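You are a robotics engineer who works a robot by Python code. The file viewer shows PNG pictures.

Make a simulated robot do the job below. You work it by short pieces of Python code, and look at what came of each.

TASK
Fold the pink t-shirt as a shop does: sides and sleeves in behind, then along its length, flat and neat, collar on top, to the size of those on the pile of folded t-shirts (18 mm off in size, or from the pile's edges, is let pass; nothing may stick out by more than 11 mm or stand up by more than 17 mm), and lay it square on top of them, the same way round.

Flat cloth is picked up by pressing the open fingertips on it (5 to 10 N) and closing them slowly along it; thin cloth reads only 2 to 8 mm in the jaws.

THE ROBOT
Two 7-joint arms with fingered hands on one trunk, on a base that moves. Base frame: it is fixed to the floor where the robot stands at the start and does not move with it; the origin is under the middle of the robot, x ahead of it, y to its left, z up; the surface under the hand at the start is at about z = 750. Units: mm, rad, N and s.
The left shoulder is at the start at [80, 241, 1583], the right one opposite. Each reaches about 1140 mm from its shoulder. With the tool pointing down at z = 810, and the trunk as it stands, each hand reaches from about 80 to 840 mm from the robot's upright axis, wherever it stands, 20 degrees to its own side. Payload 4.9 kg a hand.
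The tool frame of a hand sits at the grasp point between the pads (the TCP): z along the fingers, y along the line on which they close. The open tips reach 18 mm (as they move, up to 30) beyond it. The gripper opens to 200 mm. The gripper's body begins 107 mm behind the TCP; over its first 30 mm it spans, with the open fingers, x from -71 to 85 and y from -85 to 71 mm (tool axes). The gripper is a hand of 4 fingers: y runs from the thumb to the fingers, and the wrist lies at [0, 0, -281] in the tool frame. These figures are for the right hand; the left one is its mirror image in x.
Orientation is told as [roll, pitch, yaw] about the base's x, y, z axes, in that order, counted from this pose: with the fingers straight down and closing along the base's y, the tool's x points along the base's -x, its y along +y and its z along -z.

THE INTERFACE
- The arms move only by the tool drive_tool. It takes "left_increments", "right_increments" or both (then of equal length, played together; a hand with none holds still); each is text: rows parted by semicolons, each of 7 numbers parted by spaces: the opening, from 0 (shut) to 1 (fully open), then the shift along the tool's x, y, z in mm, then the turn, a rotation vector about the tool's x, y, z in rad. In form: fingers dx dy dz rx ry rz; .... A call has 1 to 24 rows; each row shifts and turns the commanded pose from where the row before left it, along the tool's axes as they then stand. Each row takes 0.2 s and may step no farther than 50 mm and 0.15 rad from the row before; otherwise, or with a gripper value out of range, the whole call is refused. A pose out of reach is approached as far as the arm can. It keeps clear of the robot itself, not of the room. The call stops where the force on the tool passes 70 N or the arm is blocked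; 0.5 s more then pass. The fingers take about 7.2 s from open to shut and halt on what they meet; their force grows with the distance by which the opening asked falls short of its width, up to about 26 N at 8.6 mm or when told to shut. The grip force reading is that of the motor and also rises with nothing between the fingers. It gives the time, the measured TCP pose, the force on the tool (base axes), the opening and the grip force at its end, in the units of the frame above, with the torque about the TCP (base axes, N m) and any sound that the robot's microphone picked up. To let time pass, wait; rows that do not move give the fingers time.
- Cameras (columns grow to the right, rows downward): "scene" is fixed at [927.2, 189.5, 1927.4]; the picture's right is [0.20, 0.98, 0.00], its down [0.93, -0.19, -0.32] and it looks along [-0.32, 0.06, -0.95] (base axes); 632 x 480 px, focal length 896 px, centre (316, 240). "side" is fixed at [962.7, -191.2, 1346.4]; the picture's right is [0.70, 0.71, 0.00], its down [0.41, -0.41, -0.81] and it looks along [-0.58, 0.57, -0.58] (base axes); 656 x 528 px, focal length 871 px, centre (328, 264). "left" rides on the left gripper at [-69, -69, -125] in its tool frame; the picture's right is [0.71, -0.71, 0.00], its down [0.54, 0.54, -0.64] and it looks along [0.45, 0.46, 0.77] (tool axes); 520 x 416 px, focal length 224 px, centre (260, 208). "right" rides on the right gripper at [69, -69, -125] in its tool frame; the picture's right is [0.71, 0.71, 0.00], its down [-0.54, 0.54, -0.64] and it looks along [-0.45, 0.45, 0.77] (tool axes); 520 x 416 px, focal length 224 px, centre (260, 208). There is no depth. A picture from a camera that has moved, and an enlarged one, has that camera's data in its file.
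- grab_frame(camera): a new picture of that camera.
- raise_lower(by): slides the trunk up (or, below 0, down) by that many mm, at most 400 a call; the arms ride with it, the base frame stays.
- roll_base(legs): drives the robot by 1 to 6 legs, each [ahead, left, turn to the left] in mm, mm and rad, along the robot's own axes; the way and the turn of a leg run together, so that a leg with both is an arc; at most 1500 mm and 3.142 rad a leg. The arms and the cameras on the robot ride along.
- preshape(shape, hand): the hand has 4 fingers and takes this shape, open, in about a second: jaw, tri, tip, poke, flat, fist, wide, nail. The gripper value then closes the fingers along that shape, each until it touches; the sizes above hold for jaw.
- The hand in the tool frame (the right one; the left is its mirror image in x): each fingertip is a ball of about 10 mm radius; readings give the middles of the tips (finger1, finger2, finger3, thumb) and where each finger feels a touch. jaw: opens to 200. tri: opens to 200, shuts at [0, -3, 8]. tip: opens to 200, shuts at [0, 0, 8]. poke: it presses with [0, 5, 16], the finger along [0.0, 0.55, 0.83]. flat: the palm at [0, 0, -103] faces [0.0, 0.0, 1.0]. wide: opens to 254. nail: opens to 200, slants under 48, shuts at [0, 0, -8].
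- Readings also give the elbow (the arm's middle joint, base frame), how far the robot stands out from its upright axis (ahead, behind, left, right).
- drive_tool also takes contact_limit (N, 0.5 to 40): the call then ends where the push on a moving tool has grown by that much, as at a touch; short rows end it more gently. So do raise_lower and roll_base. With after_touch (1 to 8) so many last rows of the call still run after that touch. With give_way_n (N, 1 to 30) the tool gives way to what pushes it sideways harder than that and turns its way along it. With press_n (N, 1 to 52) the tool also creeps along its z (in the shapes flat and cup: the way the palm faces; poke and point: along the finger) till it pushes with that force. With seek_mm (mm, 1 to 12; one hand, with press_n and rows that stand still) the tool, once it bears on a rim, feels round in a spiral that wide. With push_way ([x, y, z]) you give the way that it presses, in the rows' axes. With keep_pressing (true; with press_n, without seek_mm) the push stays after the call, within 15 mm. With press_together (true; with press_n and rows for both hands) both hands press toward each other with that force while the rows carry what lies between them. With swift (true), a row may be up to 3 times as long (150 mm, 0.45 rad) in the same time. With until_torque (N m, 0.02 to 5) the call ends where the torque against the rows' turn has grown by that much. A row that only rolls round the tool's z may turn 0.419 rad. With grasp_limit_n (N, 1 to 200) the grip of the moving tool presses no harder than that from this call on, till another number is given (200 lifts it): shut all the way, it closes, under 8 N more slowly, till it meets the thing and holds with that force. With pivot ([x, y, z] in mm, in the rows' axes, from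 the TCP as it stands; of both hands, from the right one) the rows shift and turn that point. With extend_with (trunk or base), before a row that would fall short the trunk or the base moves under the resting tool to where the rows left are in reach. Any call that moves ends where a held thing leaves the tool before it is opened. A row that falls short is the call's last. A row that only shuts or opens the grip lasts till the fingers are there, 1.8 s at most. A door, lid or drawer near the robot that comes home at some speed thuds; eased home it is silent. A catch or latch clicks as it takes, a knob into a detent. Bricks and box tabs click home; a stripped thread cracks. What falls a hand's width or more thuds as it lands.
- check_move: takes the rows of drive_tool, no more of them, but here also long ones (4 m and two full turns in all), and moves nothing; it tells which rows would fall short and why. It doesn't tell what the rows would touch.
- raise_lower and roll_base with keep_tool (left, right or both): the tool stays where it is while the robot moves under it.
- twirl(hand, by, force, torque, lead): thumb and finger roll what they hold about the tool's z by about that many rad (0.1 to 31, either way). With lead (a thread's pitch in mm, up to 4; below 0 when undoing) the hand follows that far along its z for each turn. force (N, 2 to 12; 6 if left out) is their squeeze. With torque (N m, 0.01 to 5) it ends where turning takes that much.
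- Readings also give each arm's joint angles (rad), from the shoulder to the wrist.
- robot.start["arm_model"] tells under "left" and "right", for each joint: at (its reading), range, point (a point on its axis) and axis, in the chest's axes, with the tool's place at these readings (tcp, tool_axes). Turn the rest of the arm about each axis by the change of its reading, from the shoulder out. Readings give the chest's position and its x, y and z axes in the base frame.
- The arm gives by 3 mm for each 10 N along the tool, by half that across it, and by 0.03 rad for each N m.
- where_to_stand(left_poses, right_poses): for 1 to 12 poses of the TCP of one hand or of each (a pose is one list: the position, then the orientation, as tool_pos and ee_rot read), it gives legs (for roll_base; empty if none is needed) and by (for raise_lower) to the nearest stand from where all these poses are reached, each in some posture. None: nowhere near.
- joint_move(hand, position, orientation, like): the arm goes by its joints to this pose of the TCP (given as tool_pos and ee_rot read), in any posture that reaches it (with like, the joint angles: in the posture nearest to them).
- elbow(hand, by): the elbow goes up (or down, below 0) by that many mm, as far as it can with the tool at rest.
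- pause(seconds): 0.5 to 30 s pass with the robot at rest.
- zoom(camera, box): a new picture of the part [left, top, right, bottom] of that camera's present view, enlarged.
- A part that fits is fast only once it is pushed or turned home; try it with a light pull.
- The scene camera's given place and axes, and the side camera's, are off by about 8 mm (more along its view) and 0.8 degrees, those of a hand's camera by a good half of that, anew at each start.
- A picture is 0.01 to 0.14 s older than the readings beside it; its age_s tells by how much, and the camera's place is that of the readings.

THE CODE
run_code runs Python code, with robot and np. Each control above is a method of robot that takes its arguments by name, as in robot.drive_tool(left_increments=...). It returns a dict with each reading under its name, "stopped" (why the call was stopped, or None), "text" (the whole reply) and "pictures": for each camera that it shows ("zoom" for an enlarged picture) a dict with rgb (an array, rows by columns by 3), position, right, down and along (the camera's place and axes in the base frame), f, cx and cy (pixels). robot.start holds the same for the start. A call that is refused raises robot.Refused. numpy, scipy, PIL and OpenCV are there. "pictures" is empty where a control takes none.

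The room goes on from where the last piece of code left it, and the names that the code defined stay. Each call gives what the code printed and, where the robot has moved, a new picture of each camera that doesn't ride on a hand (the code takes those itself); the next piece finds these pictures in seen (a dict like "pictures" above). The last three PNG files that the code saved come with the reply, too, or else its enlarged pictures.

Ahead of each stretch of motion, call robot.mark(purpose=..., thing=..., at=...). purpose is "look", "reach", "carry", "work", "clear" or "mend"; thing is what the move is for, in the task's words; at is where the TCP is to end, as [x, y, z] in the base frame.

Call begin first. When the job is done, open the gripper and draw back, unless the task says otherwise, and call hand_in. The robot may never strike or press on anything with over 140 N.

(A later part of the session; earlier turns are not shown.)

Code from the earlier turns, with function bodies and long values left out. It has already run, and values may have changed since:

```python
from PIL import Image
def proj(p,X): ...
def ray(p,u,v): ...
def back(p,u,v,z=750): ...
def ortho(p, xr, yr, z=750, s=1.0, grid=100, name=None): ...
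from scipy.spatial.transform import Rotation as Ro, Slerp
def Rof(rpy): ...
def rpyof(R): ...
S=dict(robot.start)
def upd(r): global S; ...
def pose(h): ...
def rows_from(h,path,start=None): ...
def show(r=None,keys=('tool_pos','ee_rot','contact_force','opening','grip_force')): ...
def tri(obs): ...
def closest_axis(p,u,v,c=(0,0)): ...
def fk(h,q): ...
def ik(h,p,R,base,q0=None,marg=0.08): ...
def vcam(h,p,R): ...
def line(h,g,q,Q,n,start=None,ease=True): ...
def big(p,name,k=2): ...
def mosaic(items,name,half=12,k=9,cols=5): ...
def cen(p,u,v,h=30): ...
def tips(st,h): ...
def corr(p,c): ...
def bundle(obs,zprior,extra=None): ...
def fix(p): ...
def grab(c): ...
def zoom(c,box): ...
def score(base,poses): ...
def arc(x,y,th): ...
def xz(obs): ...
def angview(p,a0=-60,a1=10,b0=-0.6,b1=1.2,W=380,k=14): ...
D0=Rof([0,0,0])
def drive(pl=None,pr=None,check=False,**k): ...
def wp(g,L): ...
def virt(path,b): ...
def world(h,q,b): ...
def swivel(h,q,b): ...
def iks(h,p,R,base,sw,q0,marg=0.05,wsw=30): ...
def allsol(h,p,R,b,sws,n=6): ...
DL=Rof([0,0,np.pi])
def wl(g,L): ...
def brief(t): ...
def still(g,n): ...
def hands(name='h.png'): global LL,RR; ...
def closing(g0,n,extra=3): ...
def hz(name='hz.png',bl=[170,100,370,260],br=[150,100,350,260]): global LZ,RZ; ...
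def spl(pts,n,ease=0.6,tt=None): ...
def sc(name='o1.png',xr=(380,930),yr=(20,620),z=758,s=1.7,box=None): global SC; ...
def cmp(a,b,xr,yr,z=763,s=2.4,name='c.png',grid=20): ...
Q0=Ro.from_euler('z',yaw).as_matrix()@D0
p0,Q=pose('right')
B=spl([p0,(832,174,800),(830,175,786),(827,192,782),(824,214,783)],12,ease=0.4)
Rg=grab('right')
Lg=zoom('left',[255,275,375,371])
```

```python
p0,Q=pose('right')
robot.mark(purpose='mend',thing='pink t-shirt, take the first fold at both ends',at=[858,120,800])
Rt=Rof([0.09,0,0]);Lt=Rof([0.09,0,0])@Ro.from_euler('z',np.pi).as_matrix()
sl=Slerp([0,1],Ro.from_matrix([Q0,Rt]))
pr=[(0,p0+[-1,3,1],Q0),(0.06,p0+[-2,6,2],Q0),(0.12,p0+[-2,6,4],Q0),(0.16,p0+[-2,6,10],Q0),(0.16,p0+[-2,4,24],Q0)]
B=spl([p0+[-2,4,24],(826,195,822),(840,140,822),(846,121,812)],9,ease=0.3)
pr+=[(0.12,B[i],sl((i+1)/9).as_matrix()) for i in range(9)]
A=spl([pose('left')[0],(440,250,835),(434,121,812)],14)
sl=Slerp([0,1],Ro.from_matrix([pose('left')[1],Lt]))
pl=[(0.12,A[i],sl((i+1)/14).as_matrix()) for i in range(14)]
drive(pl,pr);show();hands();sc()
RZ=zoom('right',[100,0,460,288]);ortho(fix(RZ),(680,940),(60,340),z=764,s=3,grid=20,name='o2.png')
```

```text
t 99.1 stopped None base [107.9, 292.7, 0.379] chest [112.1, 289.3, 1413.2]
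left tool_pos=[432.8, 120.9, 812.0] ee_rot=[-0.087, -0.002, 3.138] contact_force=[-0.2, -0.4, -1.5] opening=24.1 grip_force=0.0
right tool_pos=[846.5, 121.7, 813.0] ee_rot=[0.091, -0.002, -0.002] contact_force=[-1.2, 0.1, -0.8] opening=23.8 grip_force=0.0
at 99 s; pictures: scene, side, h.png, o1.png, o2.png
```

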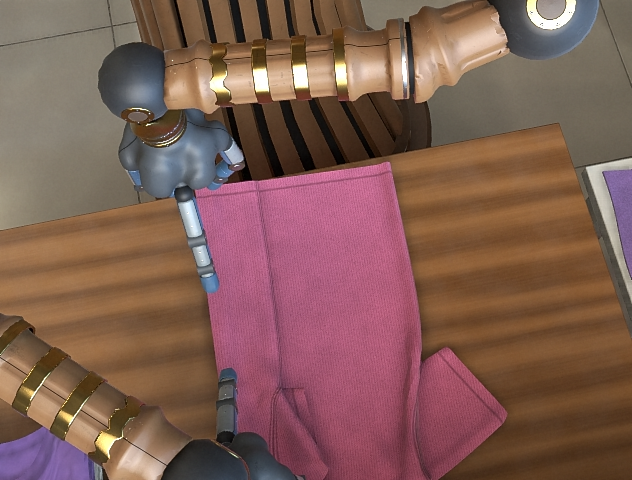

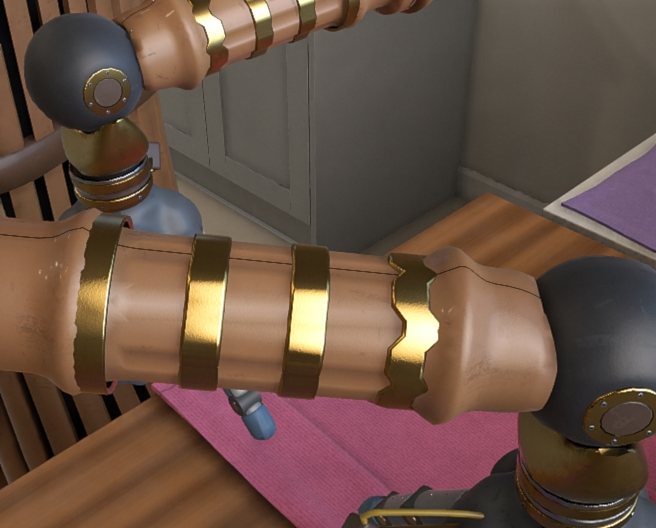

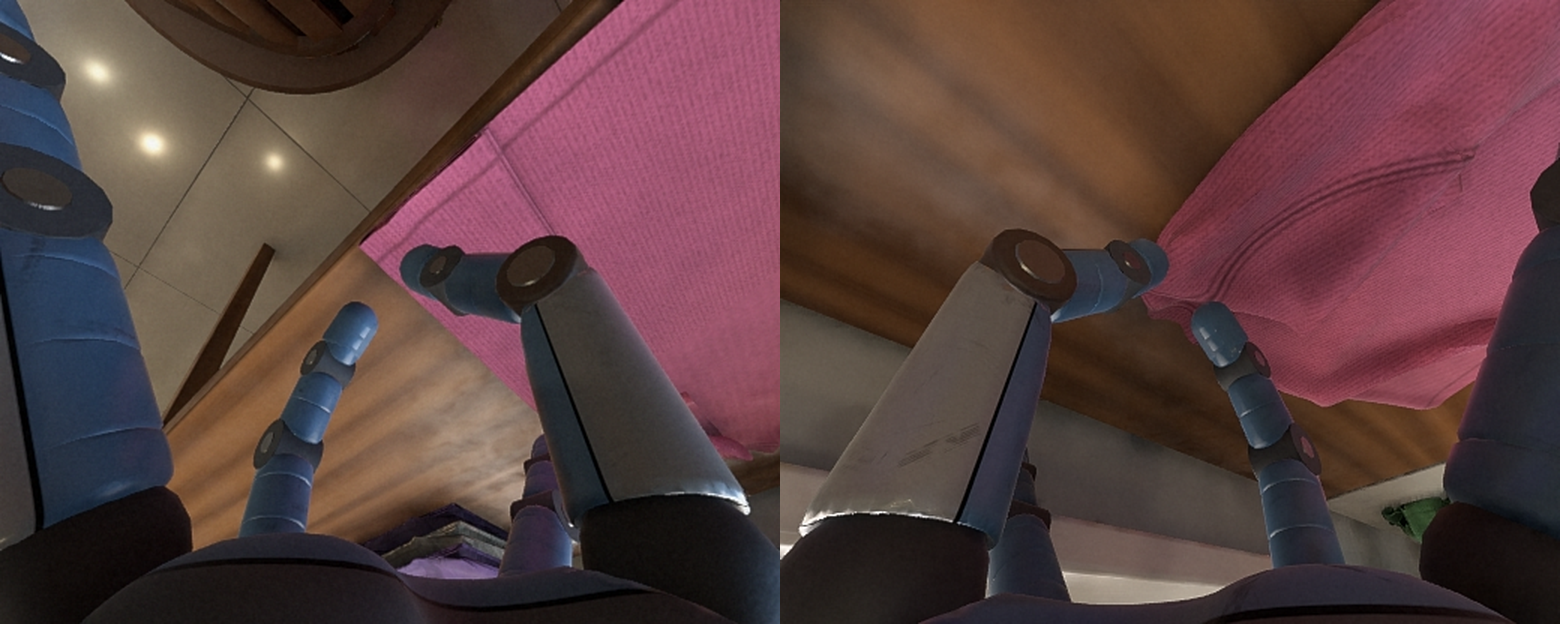

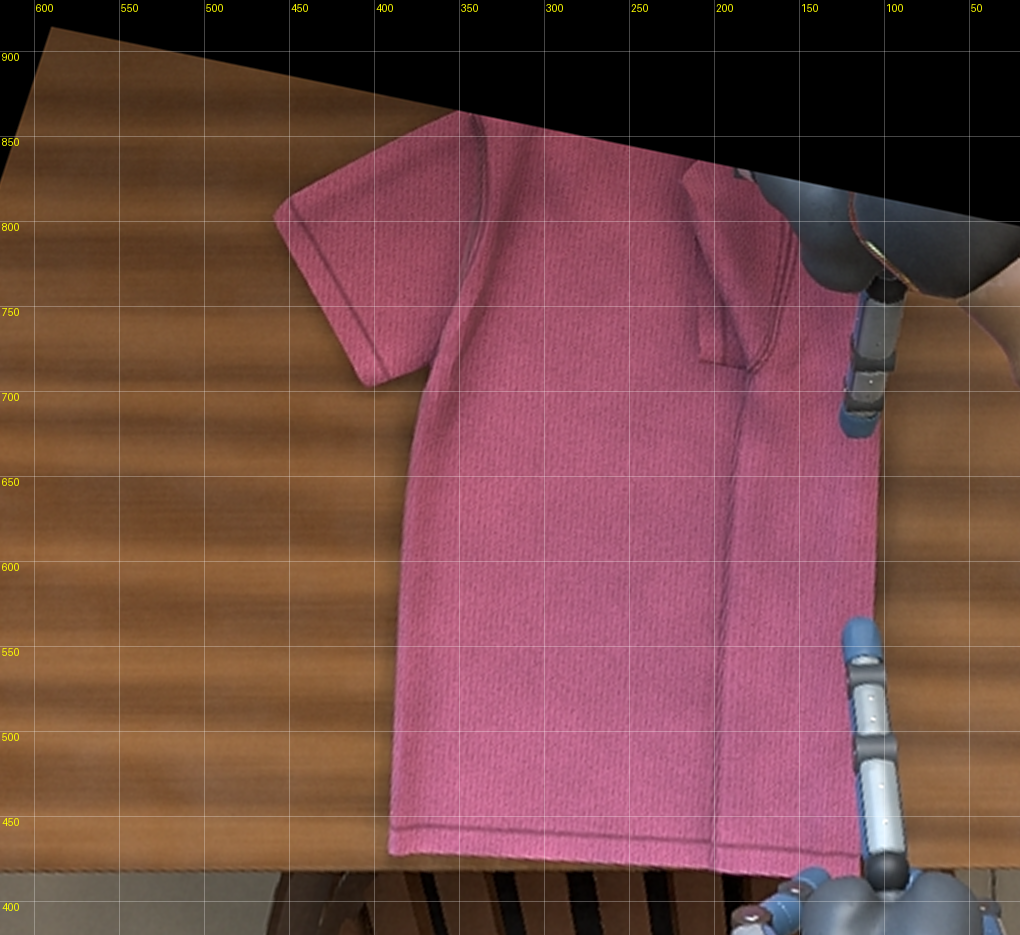

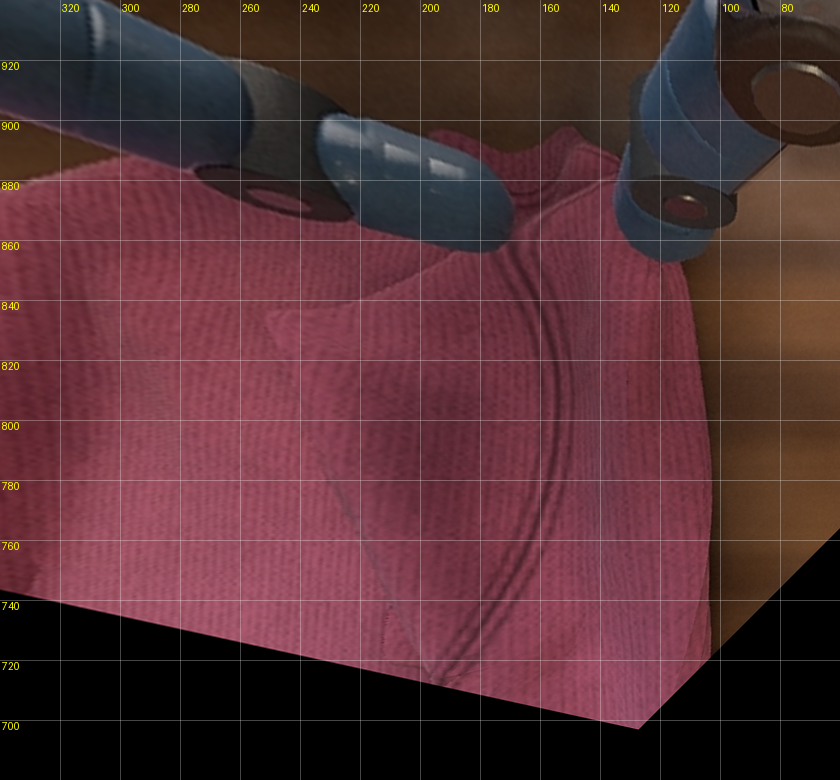

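```python
robot.mark(purpose='mend',thing='pink t-shirt, pinch the first fold at both ends',at=[856,118,772])
A=spl([pose('left')[0],(433,121,777)],5);B=spl([pose('right')[0],(852,118,795),(856,117,777)],5)
drive([(0.12,a,Lt) for a in A],[(0.12,b_,Rt) for b_ in B]);show()
rows=still(0.12,4)+'; '+closing(0.12,7)
r=upd(robot.drive_tool(left_increments=rows,right_increments=rows,press_n=5,grasp_limit_n=15));show();print(S['left_fingertips'],S['right_fingertips'])
hands();hz()
```

```text
t 101.3 stopped None base [107.9, 292.7, 0.379] chest [112.1, 289.1, 1412.8]
left tool_pos=[433.7, 121.7, 777.1] ee_rot=[-0.087, -0.002, 3.138] contact_force=[-0.8, -0.4, -0.4] opening=24.1 grip_force=0.1
right tool_pos=[855.8, 116.6, 776.9] ee_rot=[0.089, -0.002, 0.0] contact_force=[-0.5, -0.6, -0.4] opening=23.8 grip_force=0.0
t 105.2 stopped None base [107.9, 292.7, 0.379] chest [111.1, 289.4, 1412.9]
left tool_pos=[433.9, 122.6, 766.8] ee_rot=[-0.096, 0.005, 3.138] contact_force=[0.0, -0.2, 4.8] opening=17.3 grip_force=15.5
right tool_pos=[855.5, 117.1, 767.4] ee_rot=[0.089, 0.003, 0.0] contact_force=[-2.5, -0.4, 4.8] opening=15.8 grip_force=14.9
[[-116.1, 0.3, 6.0], [0.6, 6.5, 2.0], [118.3, 0.2, 4.4], [0.6, -10.7, 4.2]] [[117.7, -0.3, 5.2], [0.3, 8.7, 3.1], [-116.6, 0.4, 6.2], [0.0, -9.9, 4.3]]
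at 105 s; pictures: scene, side, h.png, hz.png
```

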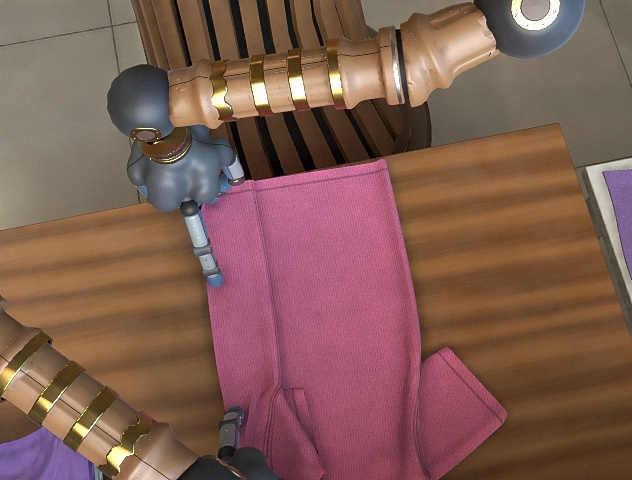

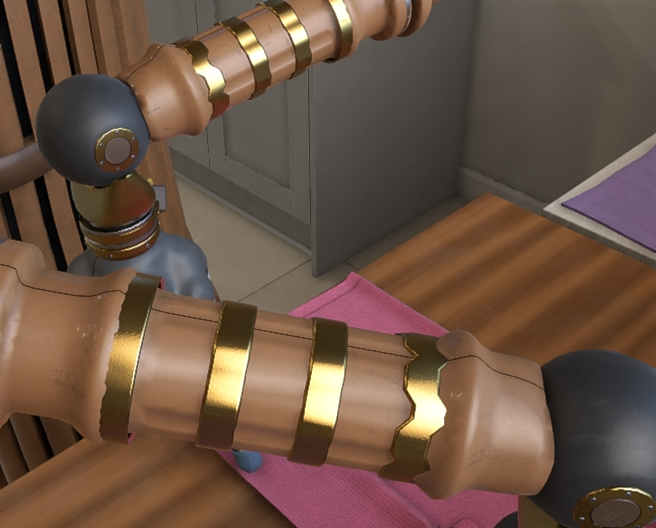

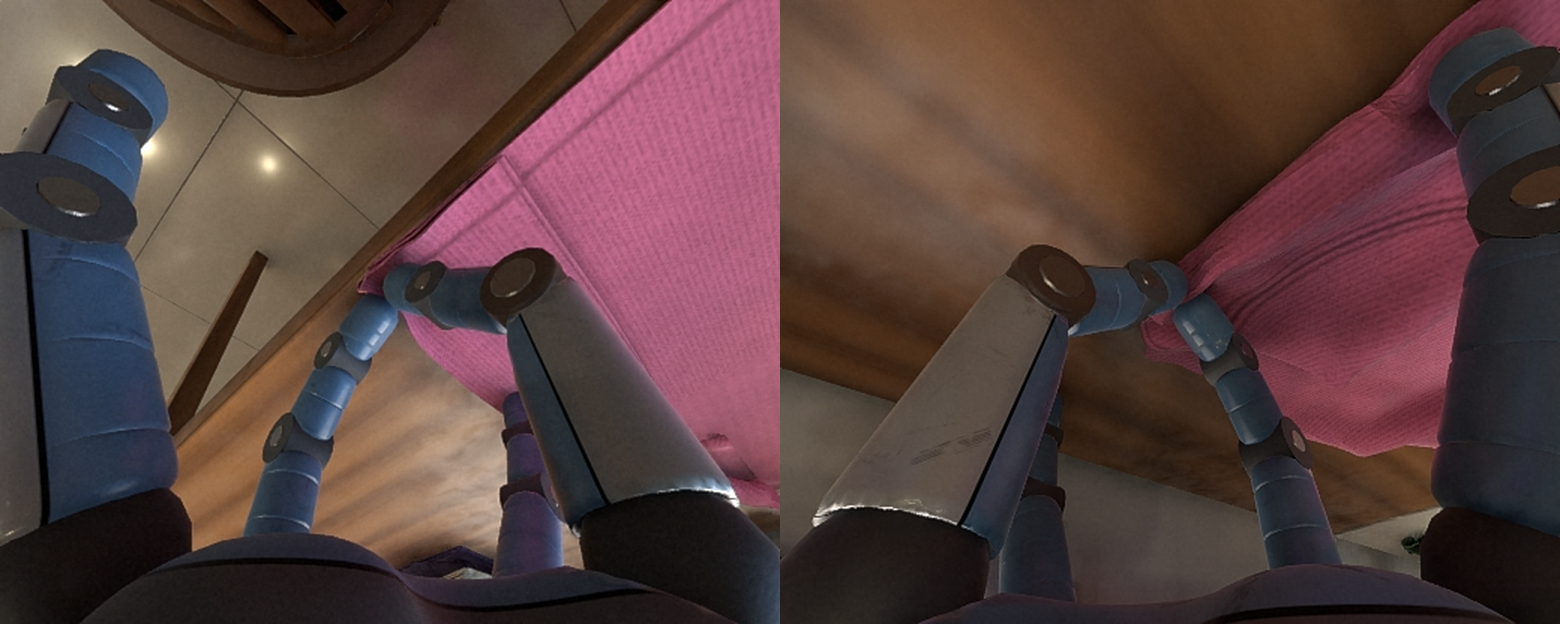

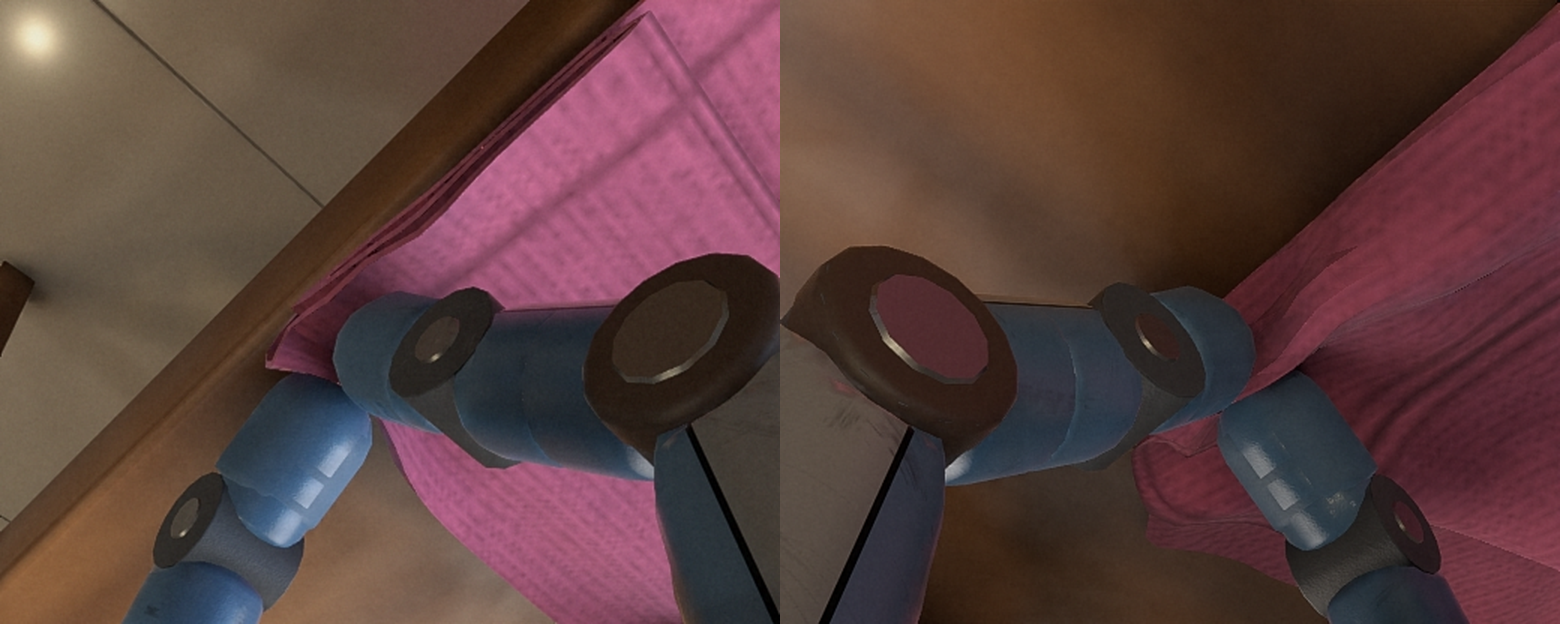

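```python
robot.mark(purpose='mend',thing='pink t-shirt, hang the first sleeve out straight',at=[838,330,972])
C=spl([(0,0,767),(-5,8,795),(-15,38,835),(-17,115,905),(-17,212,972)],20,ease=0.7)
A=C+[433.9,122.6,0];B=C+[855.5,117.1,0];A[:,1]-=np.linspace(0,5.5,20)
sl=Slerp([0,1],Ro.from_matrix([Lt,DL]));sr=Slerp([0,1],Ro.from_matrix([Rt,D0]))
drive([(0,A[i],sl((i+1)/20).as_matrix()) for i in range(20)],[(0,B[i],sr((i+1)/20).as_matrix()) for i in range(20)]);show();hands()
```

```text
t 109.6 stopped None base [107.9, 292.7, 0.379] chest [112.4, 292.4, 1412.9]
left tool_pos=[416.7, 330.4, 969.8] ee_rot=[0.007, -0.007, -3.138] contact_force=[0.5, -1.4, -1.7] opening=15.4 grip_force=15.0
right tool_pos=[837.3, 330.9, 969.2] ee_rot=[0.0, -0.002, 0.007] contact_force=[0.4, 0.1, -3.6] opening=15.4 grip_force=14.6
at 110 s; pictures: scene, side, h.png
```

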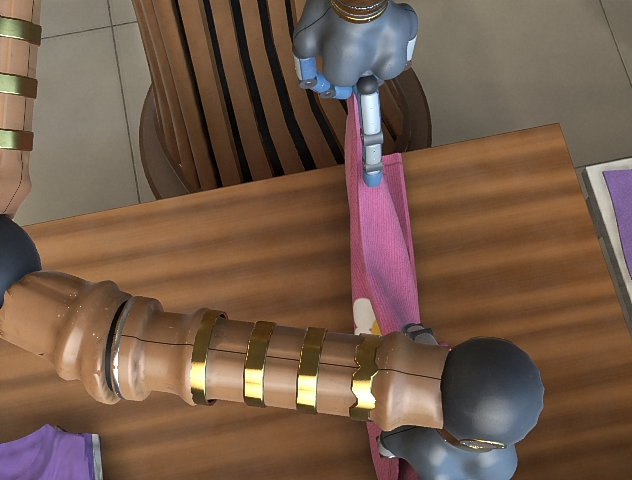

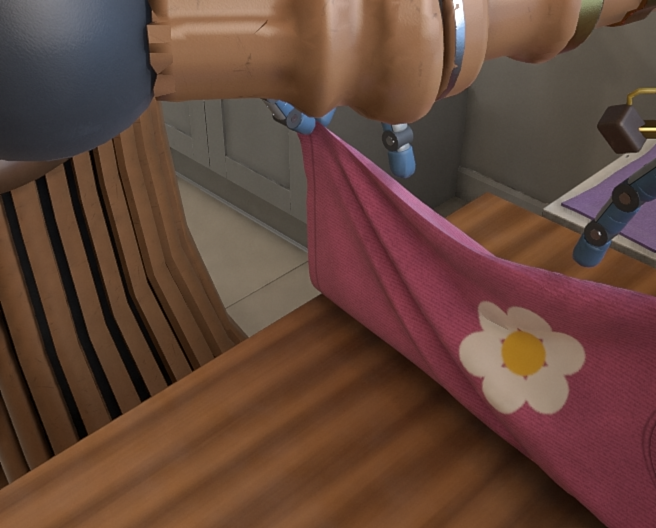

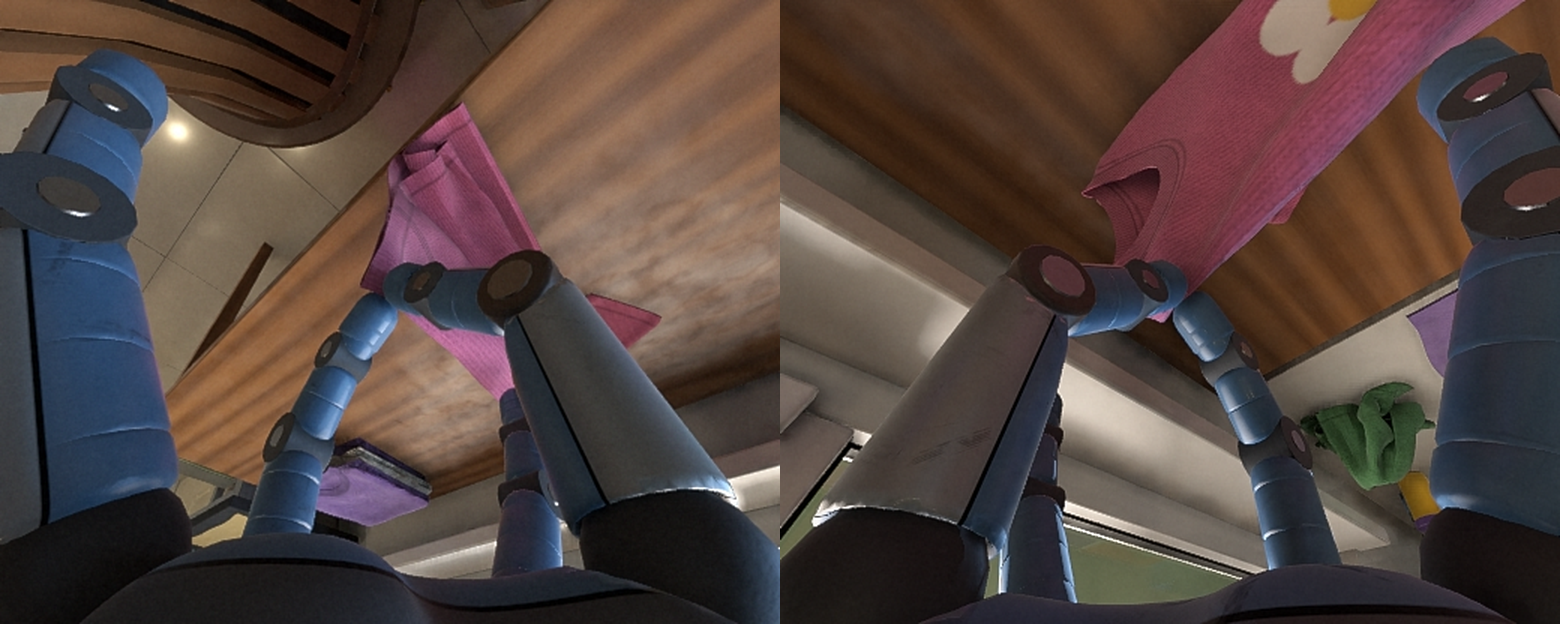

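```python
LZ=zoom('left',[215,55,385,191+20]);big(LZ,'l.png')
RZ=zoom('right',[180,60,380,220]);big(RZ,'r.png')
SZ=zoom('scene',[310,70,450,200]);big(SZ,'s.png',1)
```

```text
at 110 s; pictures: l.png, r.png, s.png
```

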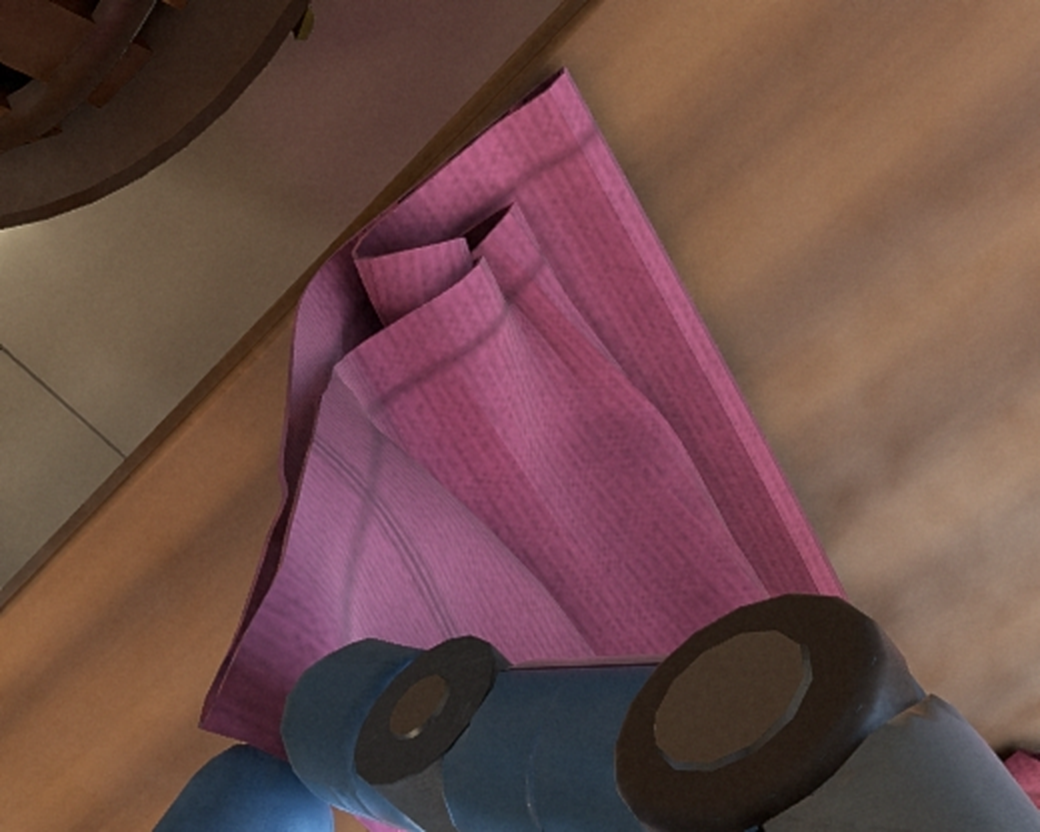

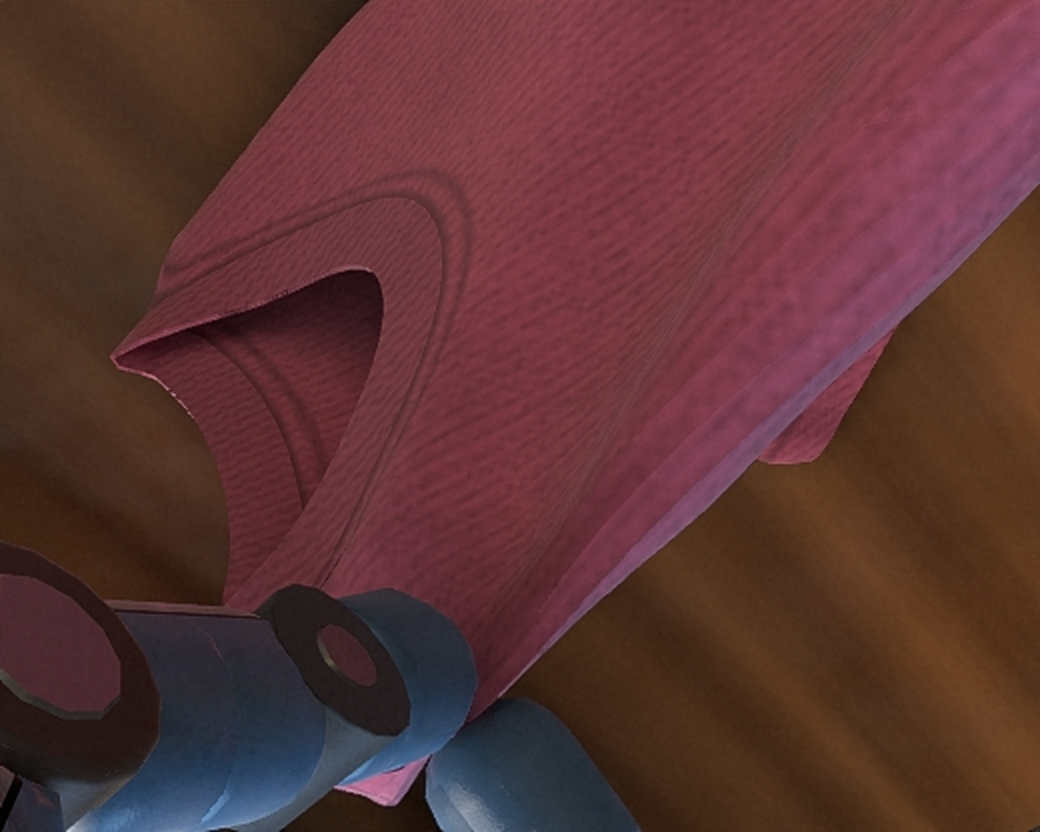

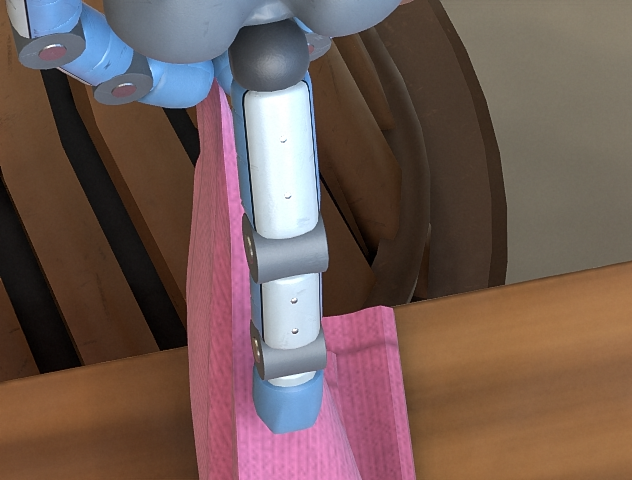

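```python
robot.mark(purpose='mend',thing='pink t-shirt, lay down to take it by the seam',at=[850,125,790])
C=spl([(0,0,969),(4,-70,912),(12,-160,835),(14,-215,792)],15,ease=0.6)
A=C+[416.7,330.4,0];B=C+[837.3,330.9,0]
pl=wl(0,A);pr=wp(0,B)
for g,dx,dy,z in [(0.06,0,-3,790),(0.12,0,-5,791),(0.16,-2,-6,797),(0.18,-10,-4,815),(0.18,-22,4,845),(0.18,-30,16,875),(0.18,-32,24,890)]:
    pl+=wl(g,[(A[-1][0]+dx*0,A[-1][1]+dy,z)]);pr+=wp(g,[(B[-1][0]+dx,B[-1][1]+dy,z)])
drive(pl,pr);show();hands();sc()
```

```text
t 115.3 stopped None base [107.9, 292.7, 0.379] chest [112.3, 289.6, 1412.3]
left tool_pos=[431.6, 139.9, 888.7] ee_rot=[0.0, 0.002, -3.138] contact_force=[-0.8, -0.8, 0.0] opening=34.8 grip_force=0.0
right tool_pos=[819.0, 138.5, 890.9] ee_rot=[-0.007, 0.0, -0.002] contact_force=[-0.5, -0.2, -0.4] opening=36.7 grip_force=0.1
at 115 s; pictures: scene, side, h.png, o1.png
```

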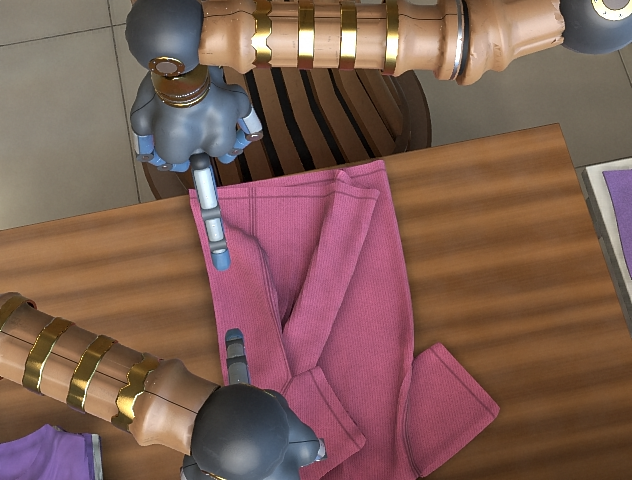

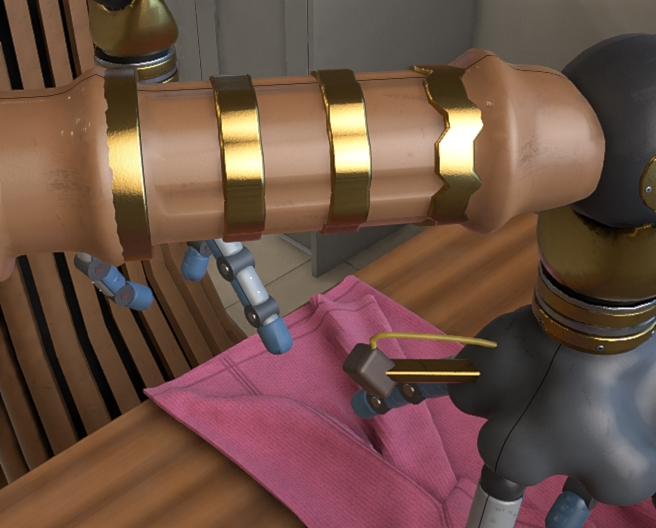

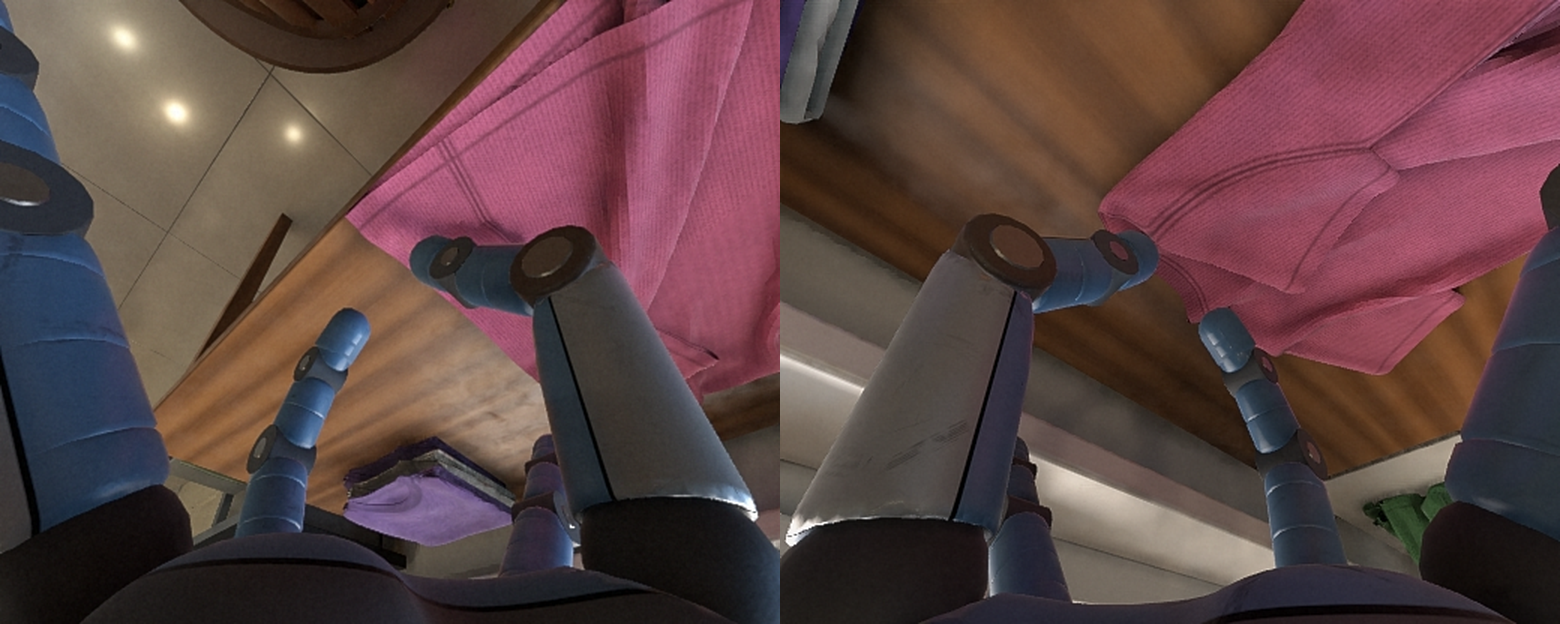

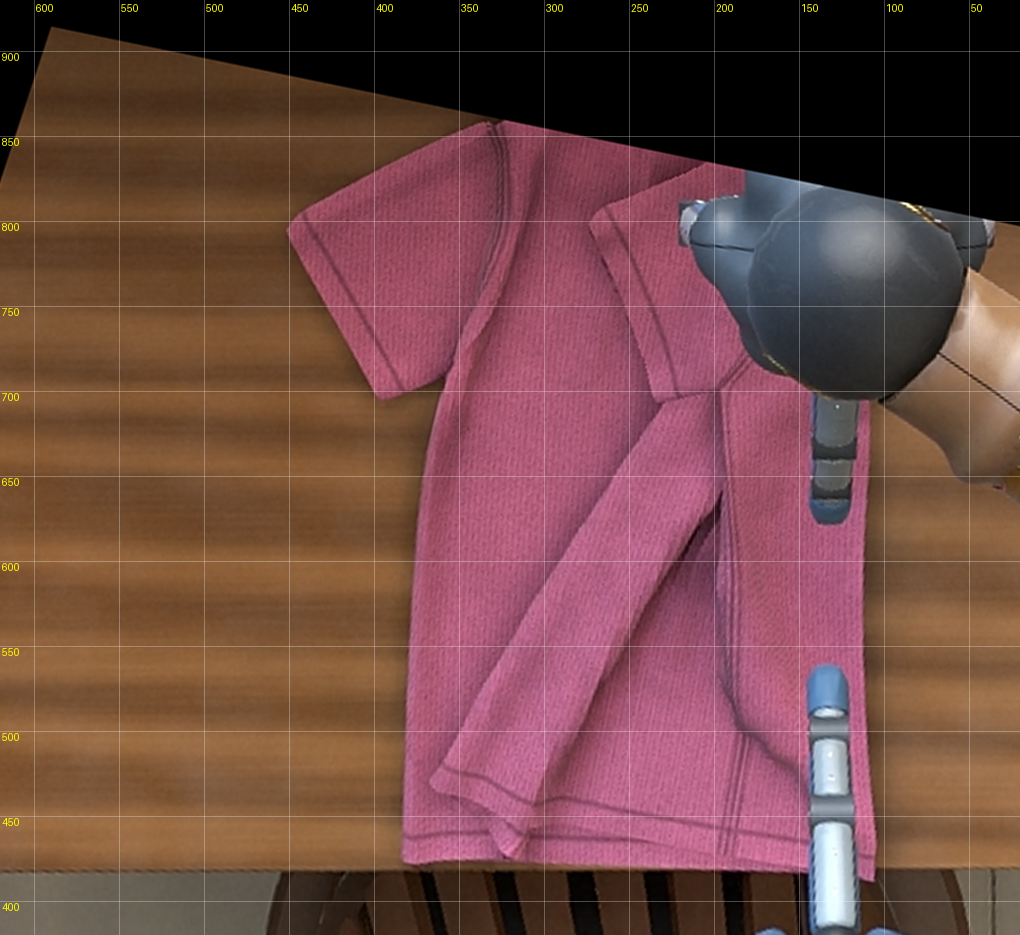

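```python
b0=(107.9,292.7,0.379,1413)
def chk(Ls,Rs,b=None):
    pl=wl(0.18,Ls);pr=wp(0.18,Rs)
    if b: pl,pr=virt(pl,b),virt(pr,b)
    return brief(drive(pl,pr,check=True))
for yt,pit in [(250,0),(250,-0.3),(330,-0.3),(180,-0.3),(120,-0.3)]:
    print(yt,pit,chk([(437,370,900),(437,(370+yt)/2,1050),(437,yt,1197,0,pit,0)],[(792,430,980),(792,(430+yt)/2,1140),(792,yt,1287,0,pit,0)]))
print(chk([(437,300,950),(437,490,780)],[(792,330,1030),(792,585,780)]))
```

```text
250 0 ['every row is in reach']
250 -0.3 ['every row is in reach']
330 -0.3 ['every row is in reach']
180 -0.3 ['left hand would fall short: row 3 (row 3: the arm would meet the other arm; short by 11.0 mm and 0.017 rad; the last pose is in reach with the trunk moved by 50.0 mm; with extend_with the robot looks for a place from which the rows are in reach)']
120 -0.3 ['left hand would fall short: row 3 (row 3: the arm would meet the other arm; short by 48.0 mm and 0.07 rad; the last pose is in reach with the trunk moved by 200.0 mm; with extend_with the robot looks for a place from which the rows are in reach)']
['every row is in reach']
at 115 s; pictures: scene, side
```

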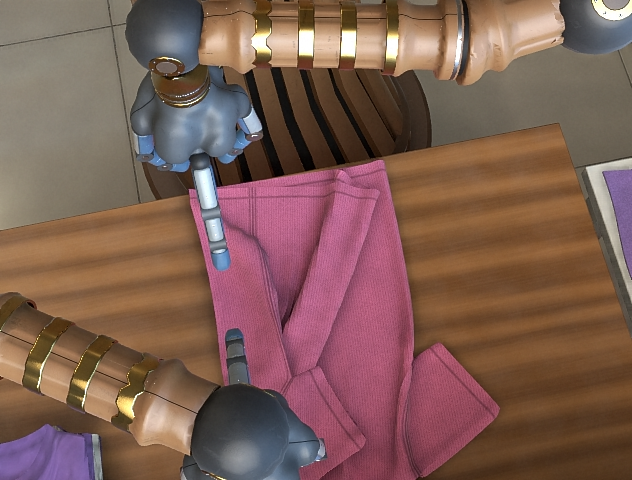

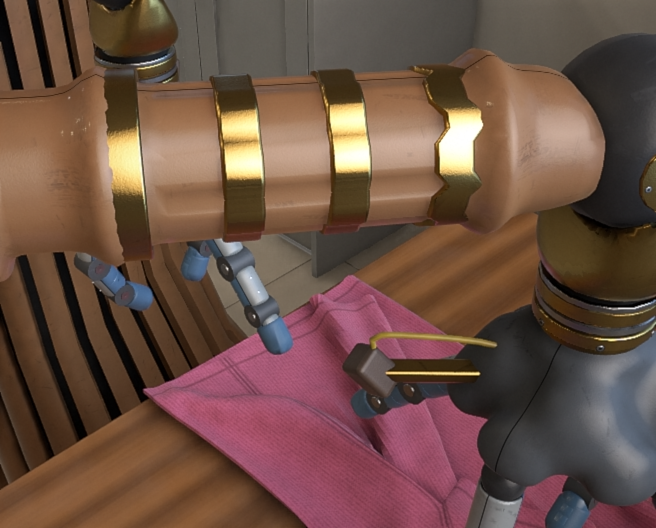

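```python
for b in [(105,125,0.379,1413),(95,100,0.45,1413)]:
    Ls=[(437,370,775),(437,300,900),(437,180,1050),(437,75,1197),(437,220,1060),(437,400,900),(437,480,810),(437,440,830),(437,370,785),(437,170,775),(437,230,840),(437,310,785)]
    Rs=[(792,430,775),(792,340,980),(792,200,1140),(792,75,1287),(792,220,1150),(792,400,990),(792,540,880),(792,440,920),(792,280,785),(792,80,775),(792,230,930),(792,400,785)]
    print(b,chk(Ls,Rs,b))
```

```text
(105, 125, 0.379, 1413) ['every row is in reach']
(95, 100, 0.45, 1413) ['every row is in reach']
at 115 s; pictures: scene, side
```

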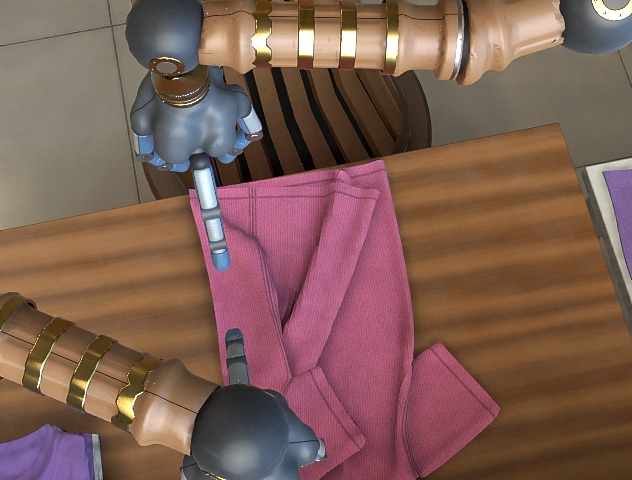

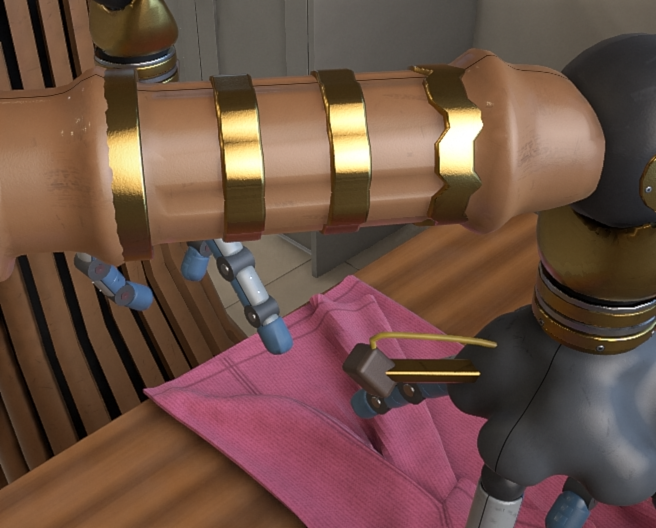

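```python
robot.mark(purpose='mend',thing='pink t-shirt, take the free hem corner and sleeve tip',at=[787,435,800])
r=upd(robot.roll_base(legs=[arc(103,120,0.379)],keep_tool='both'));show()
A=spl([pose('left')[0],(436,270,870),(438,374,805)],11);B=spl([pose('right')[0],(800,310,875),(787,435,805)],11)
drive(wl(0.15,A),wp(0.2,B));show();hands()
LZ=zoom('left',[190,60,390,220]);RZ=zoom('right',[120,20,380,228])
a=ortho(fix(LZ),(390,520),(290,430),z=759,s=5.5,grid=20);c=ortho(fix(RZ),(720,850),(360,500),z=759,s=5.5,grid=20)
def side(a,c,name):
    I=Image.new('RGB',(a.width+c.width,max(a.height,c.height)));I.paste(a,(0,0));I.paste(c,(a.width,0));I.save(name)
side(a,c,'o1.png')
```

```text
t 119.6 stopped None base [102.8, 112.0, 0.376] chest [108.7, 114.6, 1413.5]
left tool_pos=[432.2, 135.0, 889.3] ee_rot=[-0.002, 0.002, -3.138] contact_force=[-0.8, -1.0, 0.0] opening=34.8 grip_force=0.0
right tool_pos=[820.4, 134.1, 890.3] ee_rot=[-0.007, 0.002, -0.003] contact_force=[-1.7, -0.3, -0.3] opening=36.7 grip_force=0.1
t 122.9 stopped None base [102.8, 112.1, 0.376] chest [108.4, 118.3, 1414.2]
left tool_pos=[438.5, 373.8, 804.6] ee_rot=[0.002, 0.002, -3.14] contact_force=[-1.2, 0.4, 0.2] opening=29.8 grip_force=0.1
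right tool_pos=[787.2, 435.6, 805.4] ee_rot=[0.002, 0.0, -0.004] contact_force=[-1.5, 0.4, -1.2] opening=40.5 grip_force=0.2
at 123 s; pictures: scene, side, h.png, o1.png
```

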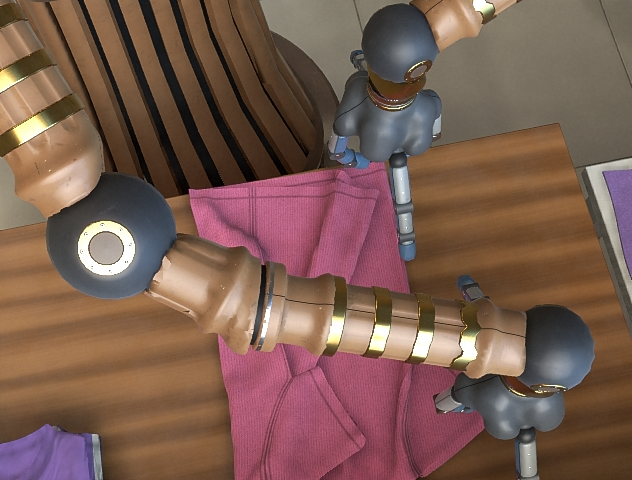

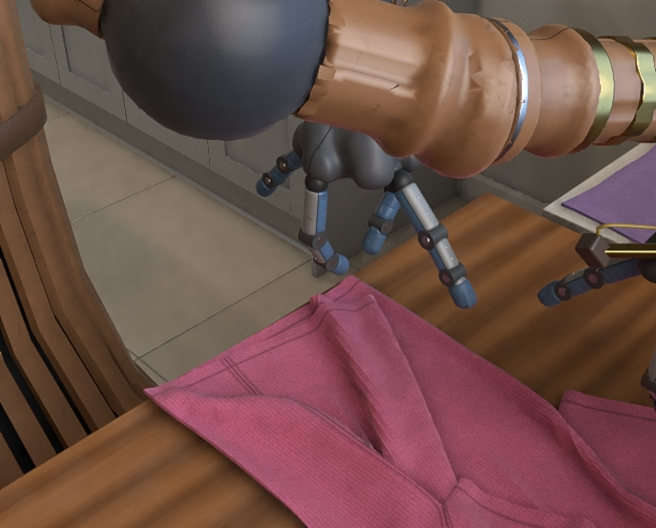

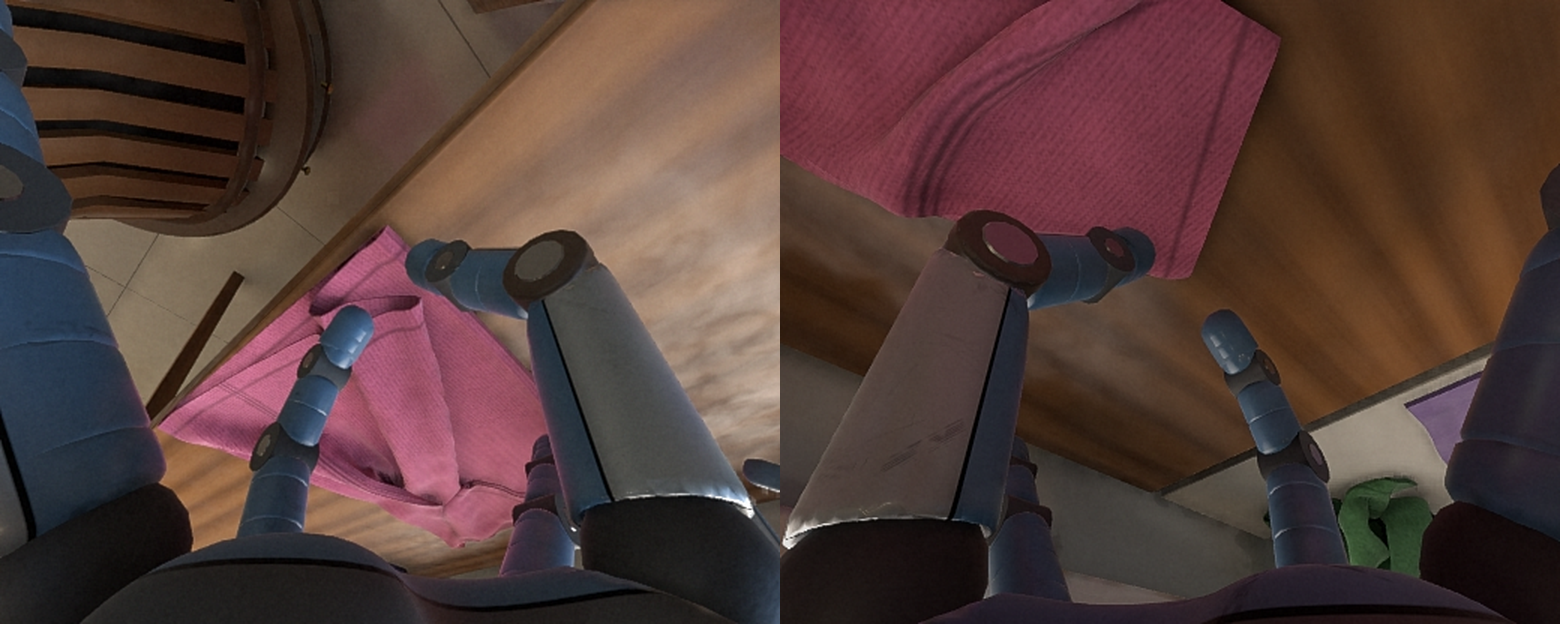

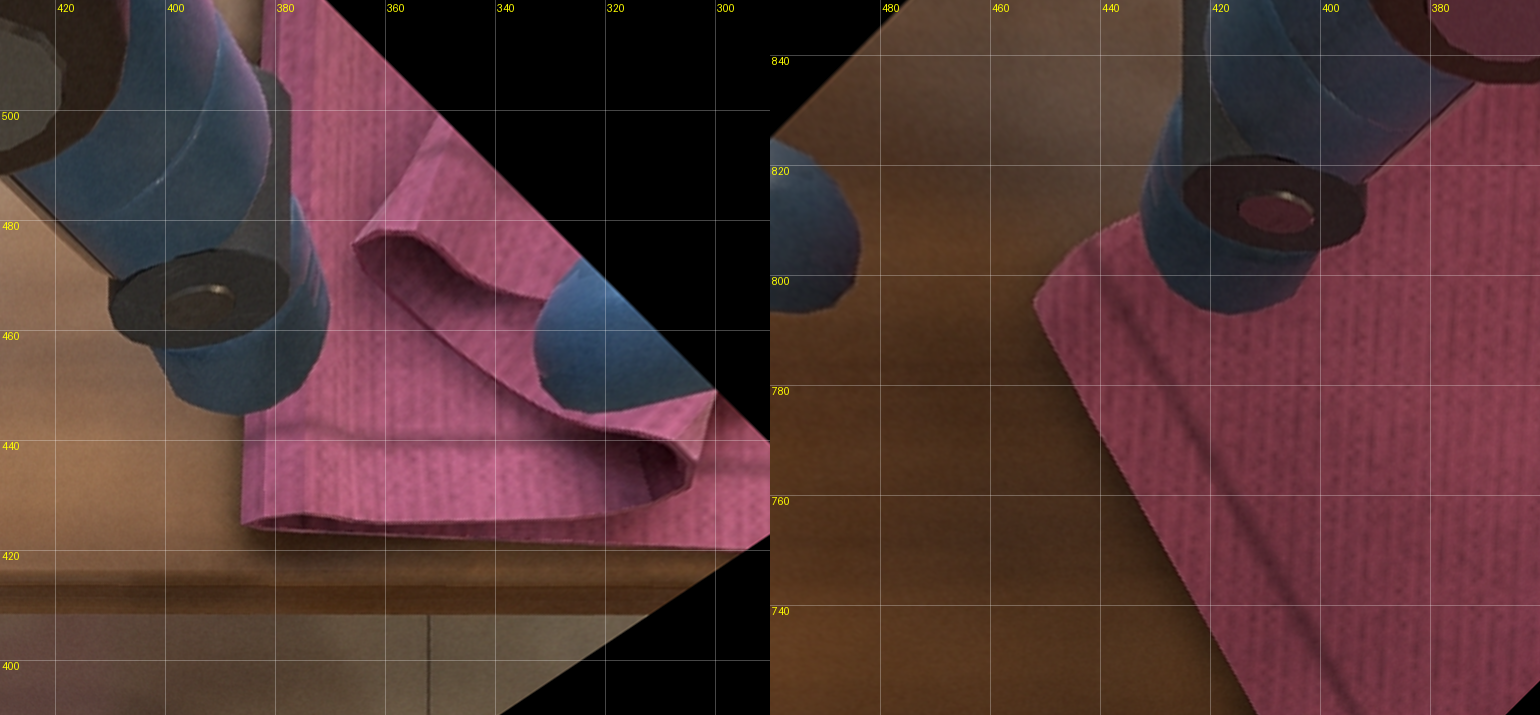

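```python
A=spl([pose('left')[0],(438,377,776)],4);B=spl([pose('right')[0],(788,437,776)],4)
drive(wl(0.15,A),wp(0.2,B))
r=upd(robot.drive_tool(left_increments=still(0.15,4)+'; '+closing(0.15,10),right_increments=still(0.2,4)+'; '+closing(0.2,10),press_n=6,grasp_limit_n=20));show();print(S['left_fingertips'],S['right_fingertips'])
hands();hz()
```

```text
t 129.7 stopped None base [102.8, 112.1, 0.374] chest [107.3, 117.8, 1414.3]
left tool_pos=[438.1, 376.9, 765.4] ee_rot=[0.002, 0.007, -3.14] contact_force=[1.5, 0.2, 5.9] opening=16.1 grip_force=19.7
right tool_pos=[788.5, 436.5, 765.6] ee_rot=[-0.002, 0.0, 0.005] contact_force=[-0.6, -1.0, 6.6] opening=19.2 grip_force=20.2
[[-114.9, 0.0, 6.0], [0.1, 8.1, 2.2], [117.7, -0.2, 5.0], [-0.6, -9.6, 4.3]] [[116.1, -0.2, 6.2], [0.3, 7.8, 3.3], [-116.2, 0.7, 6.1], [0.3, -11.3, 3.1]]
at 130 s; pictures: scene, side, h.png, hz.png
```

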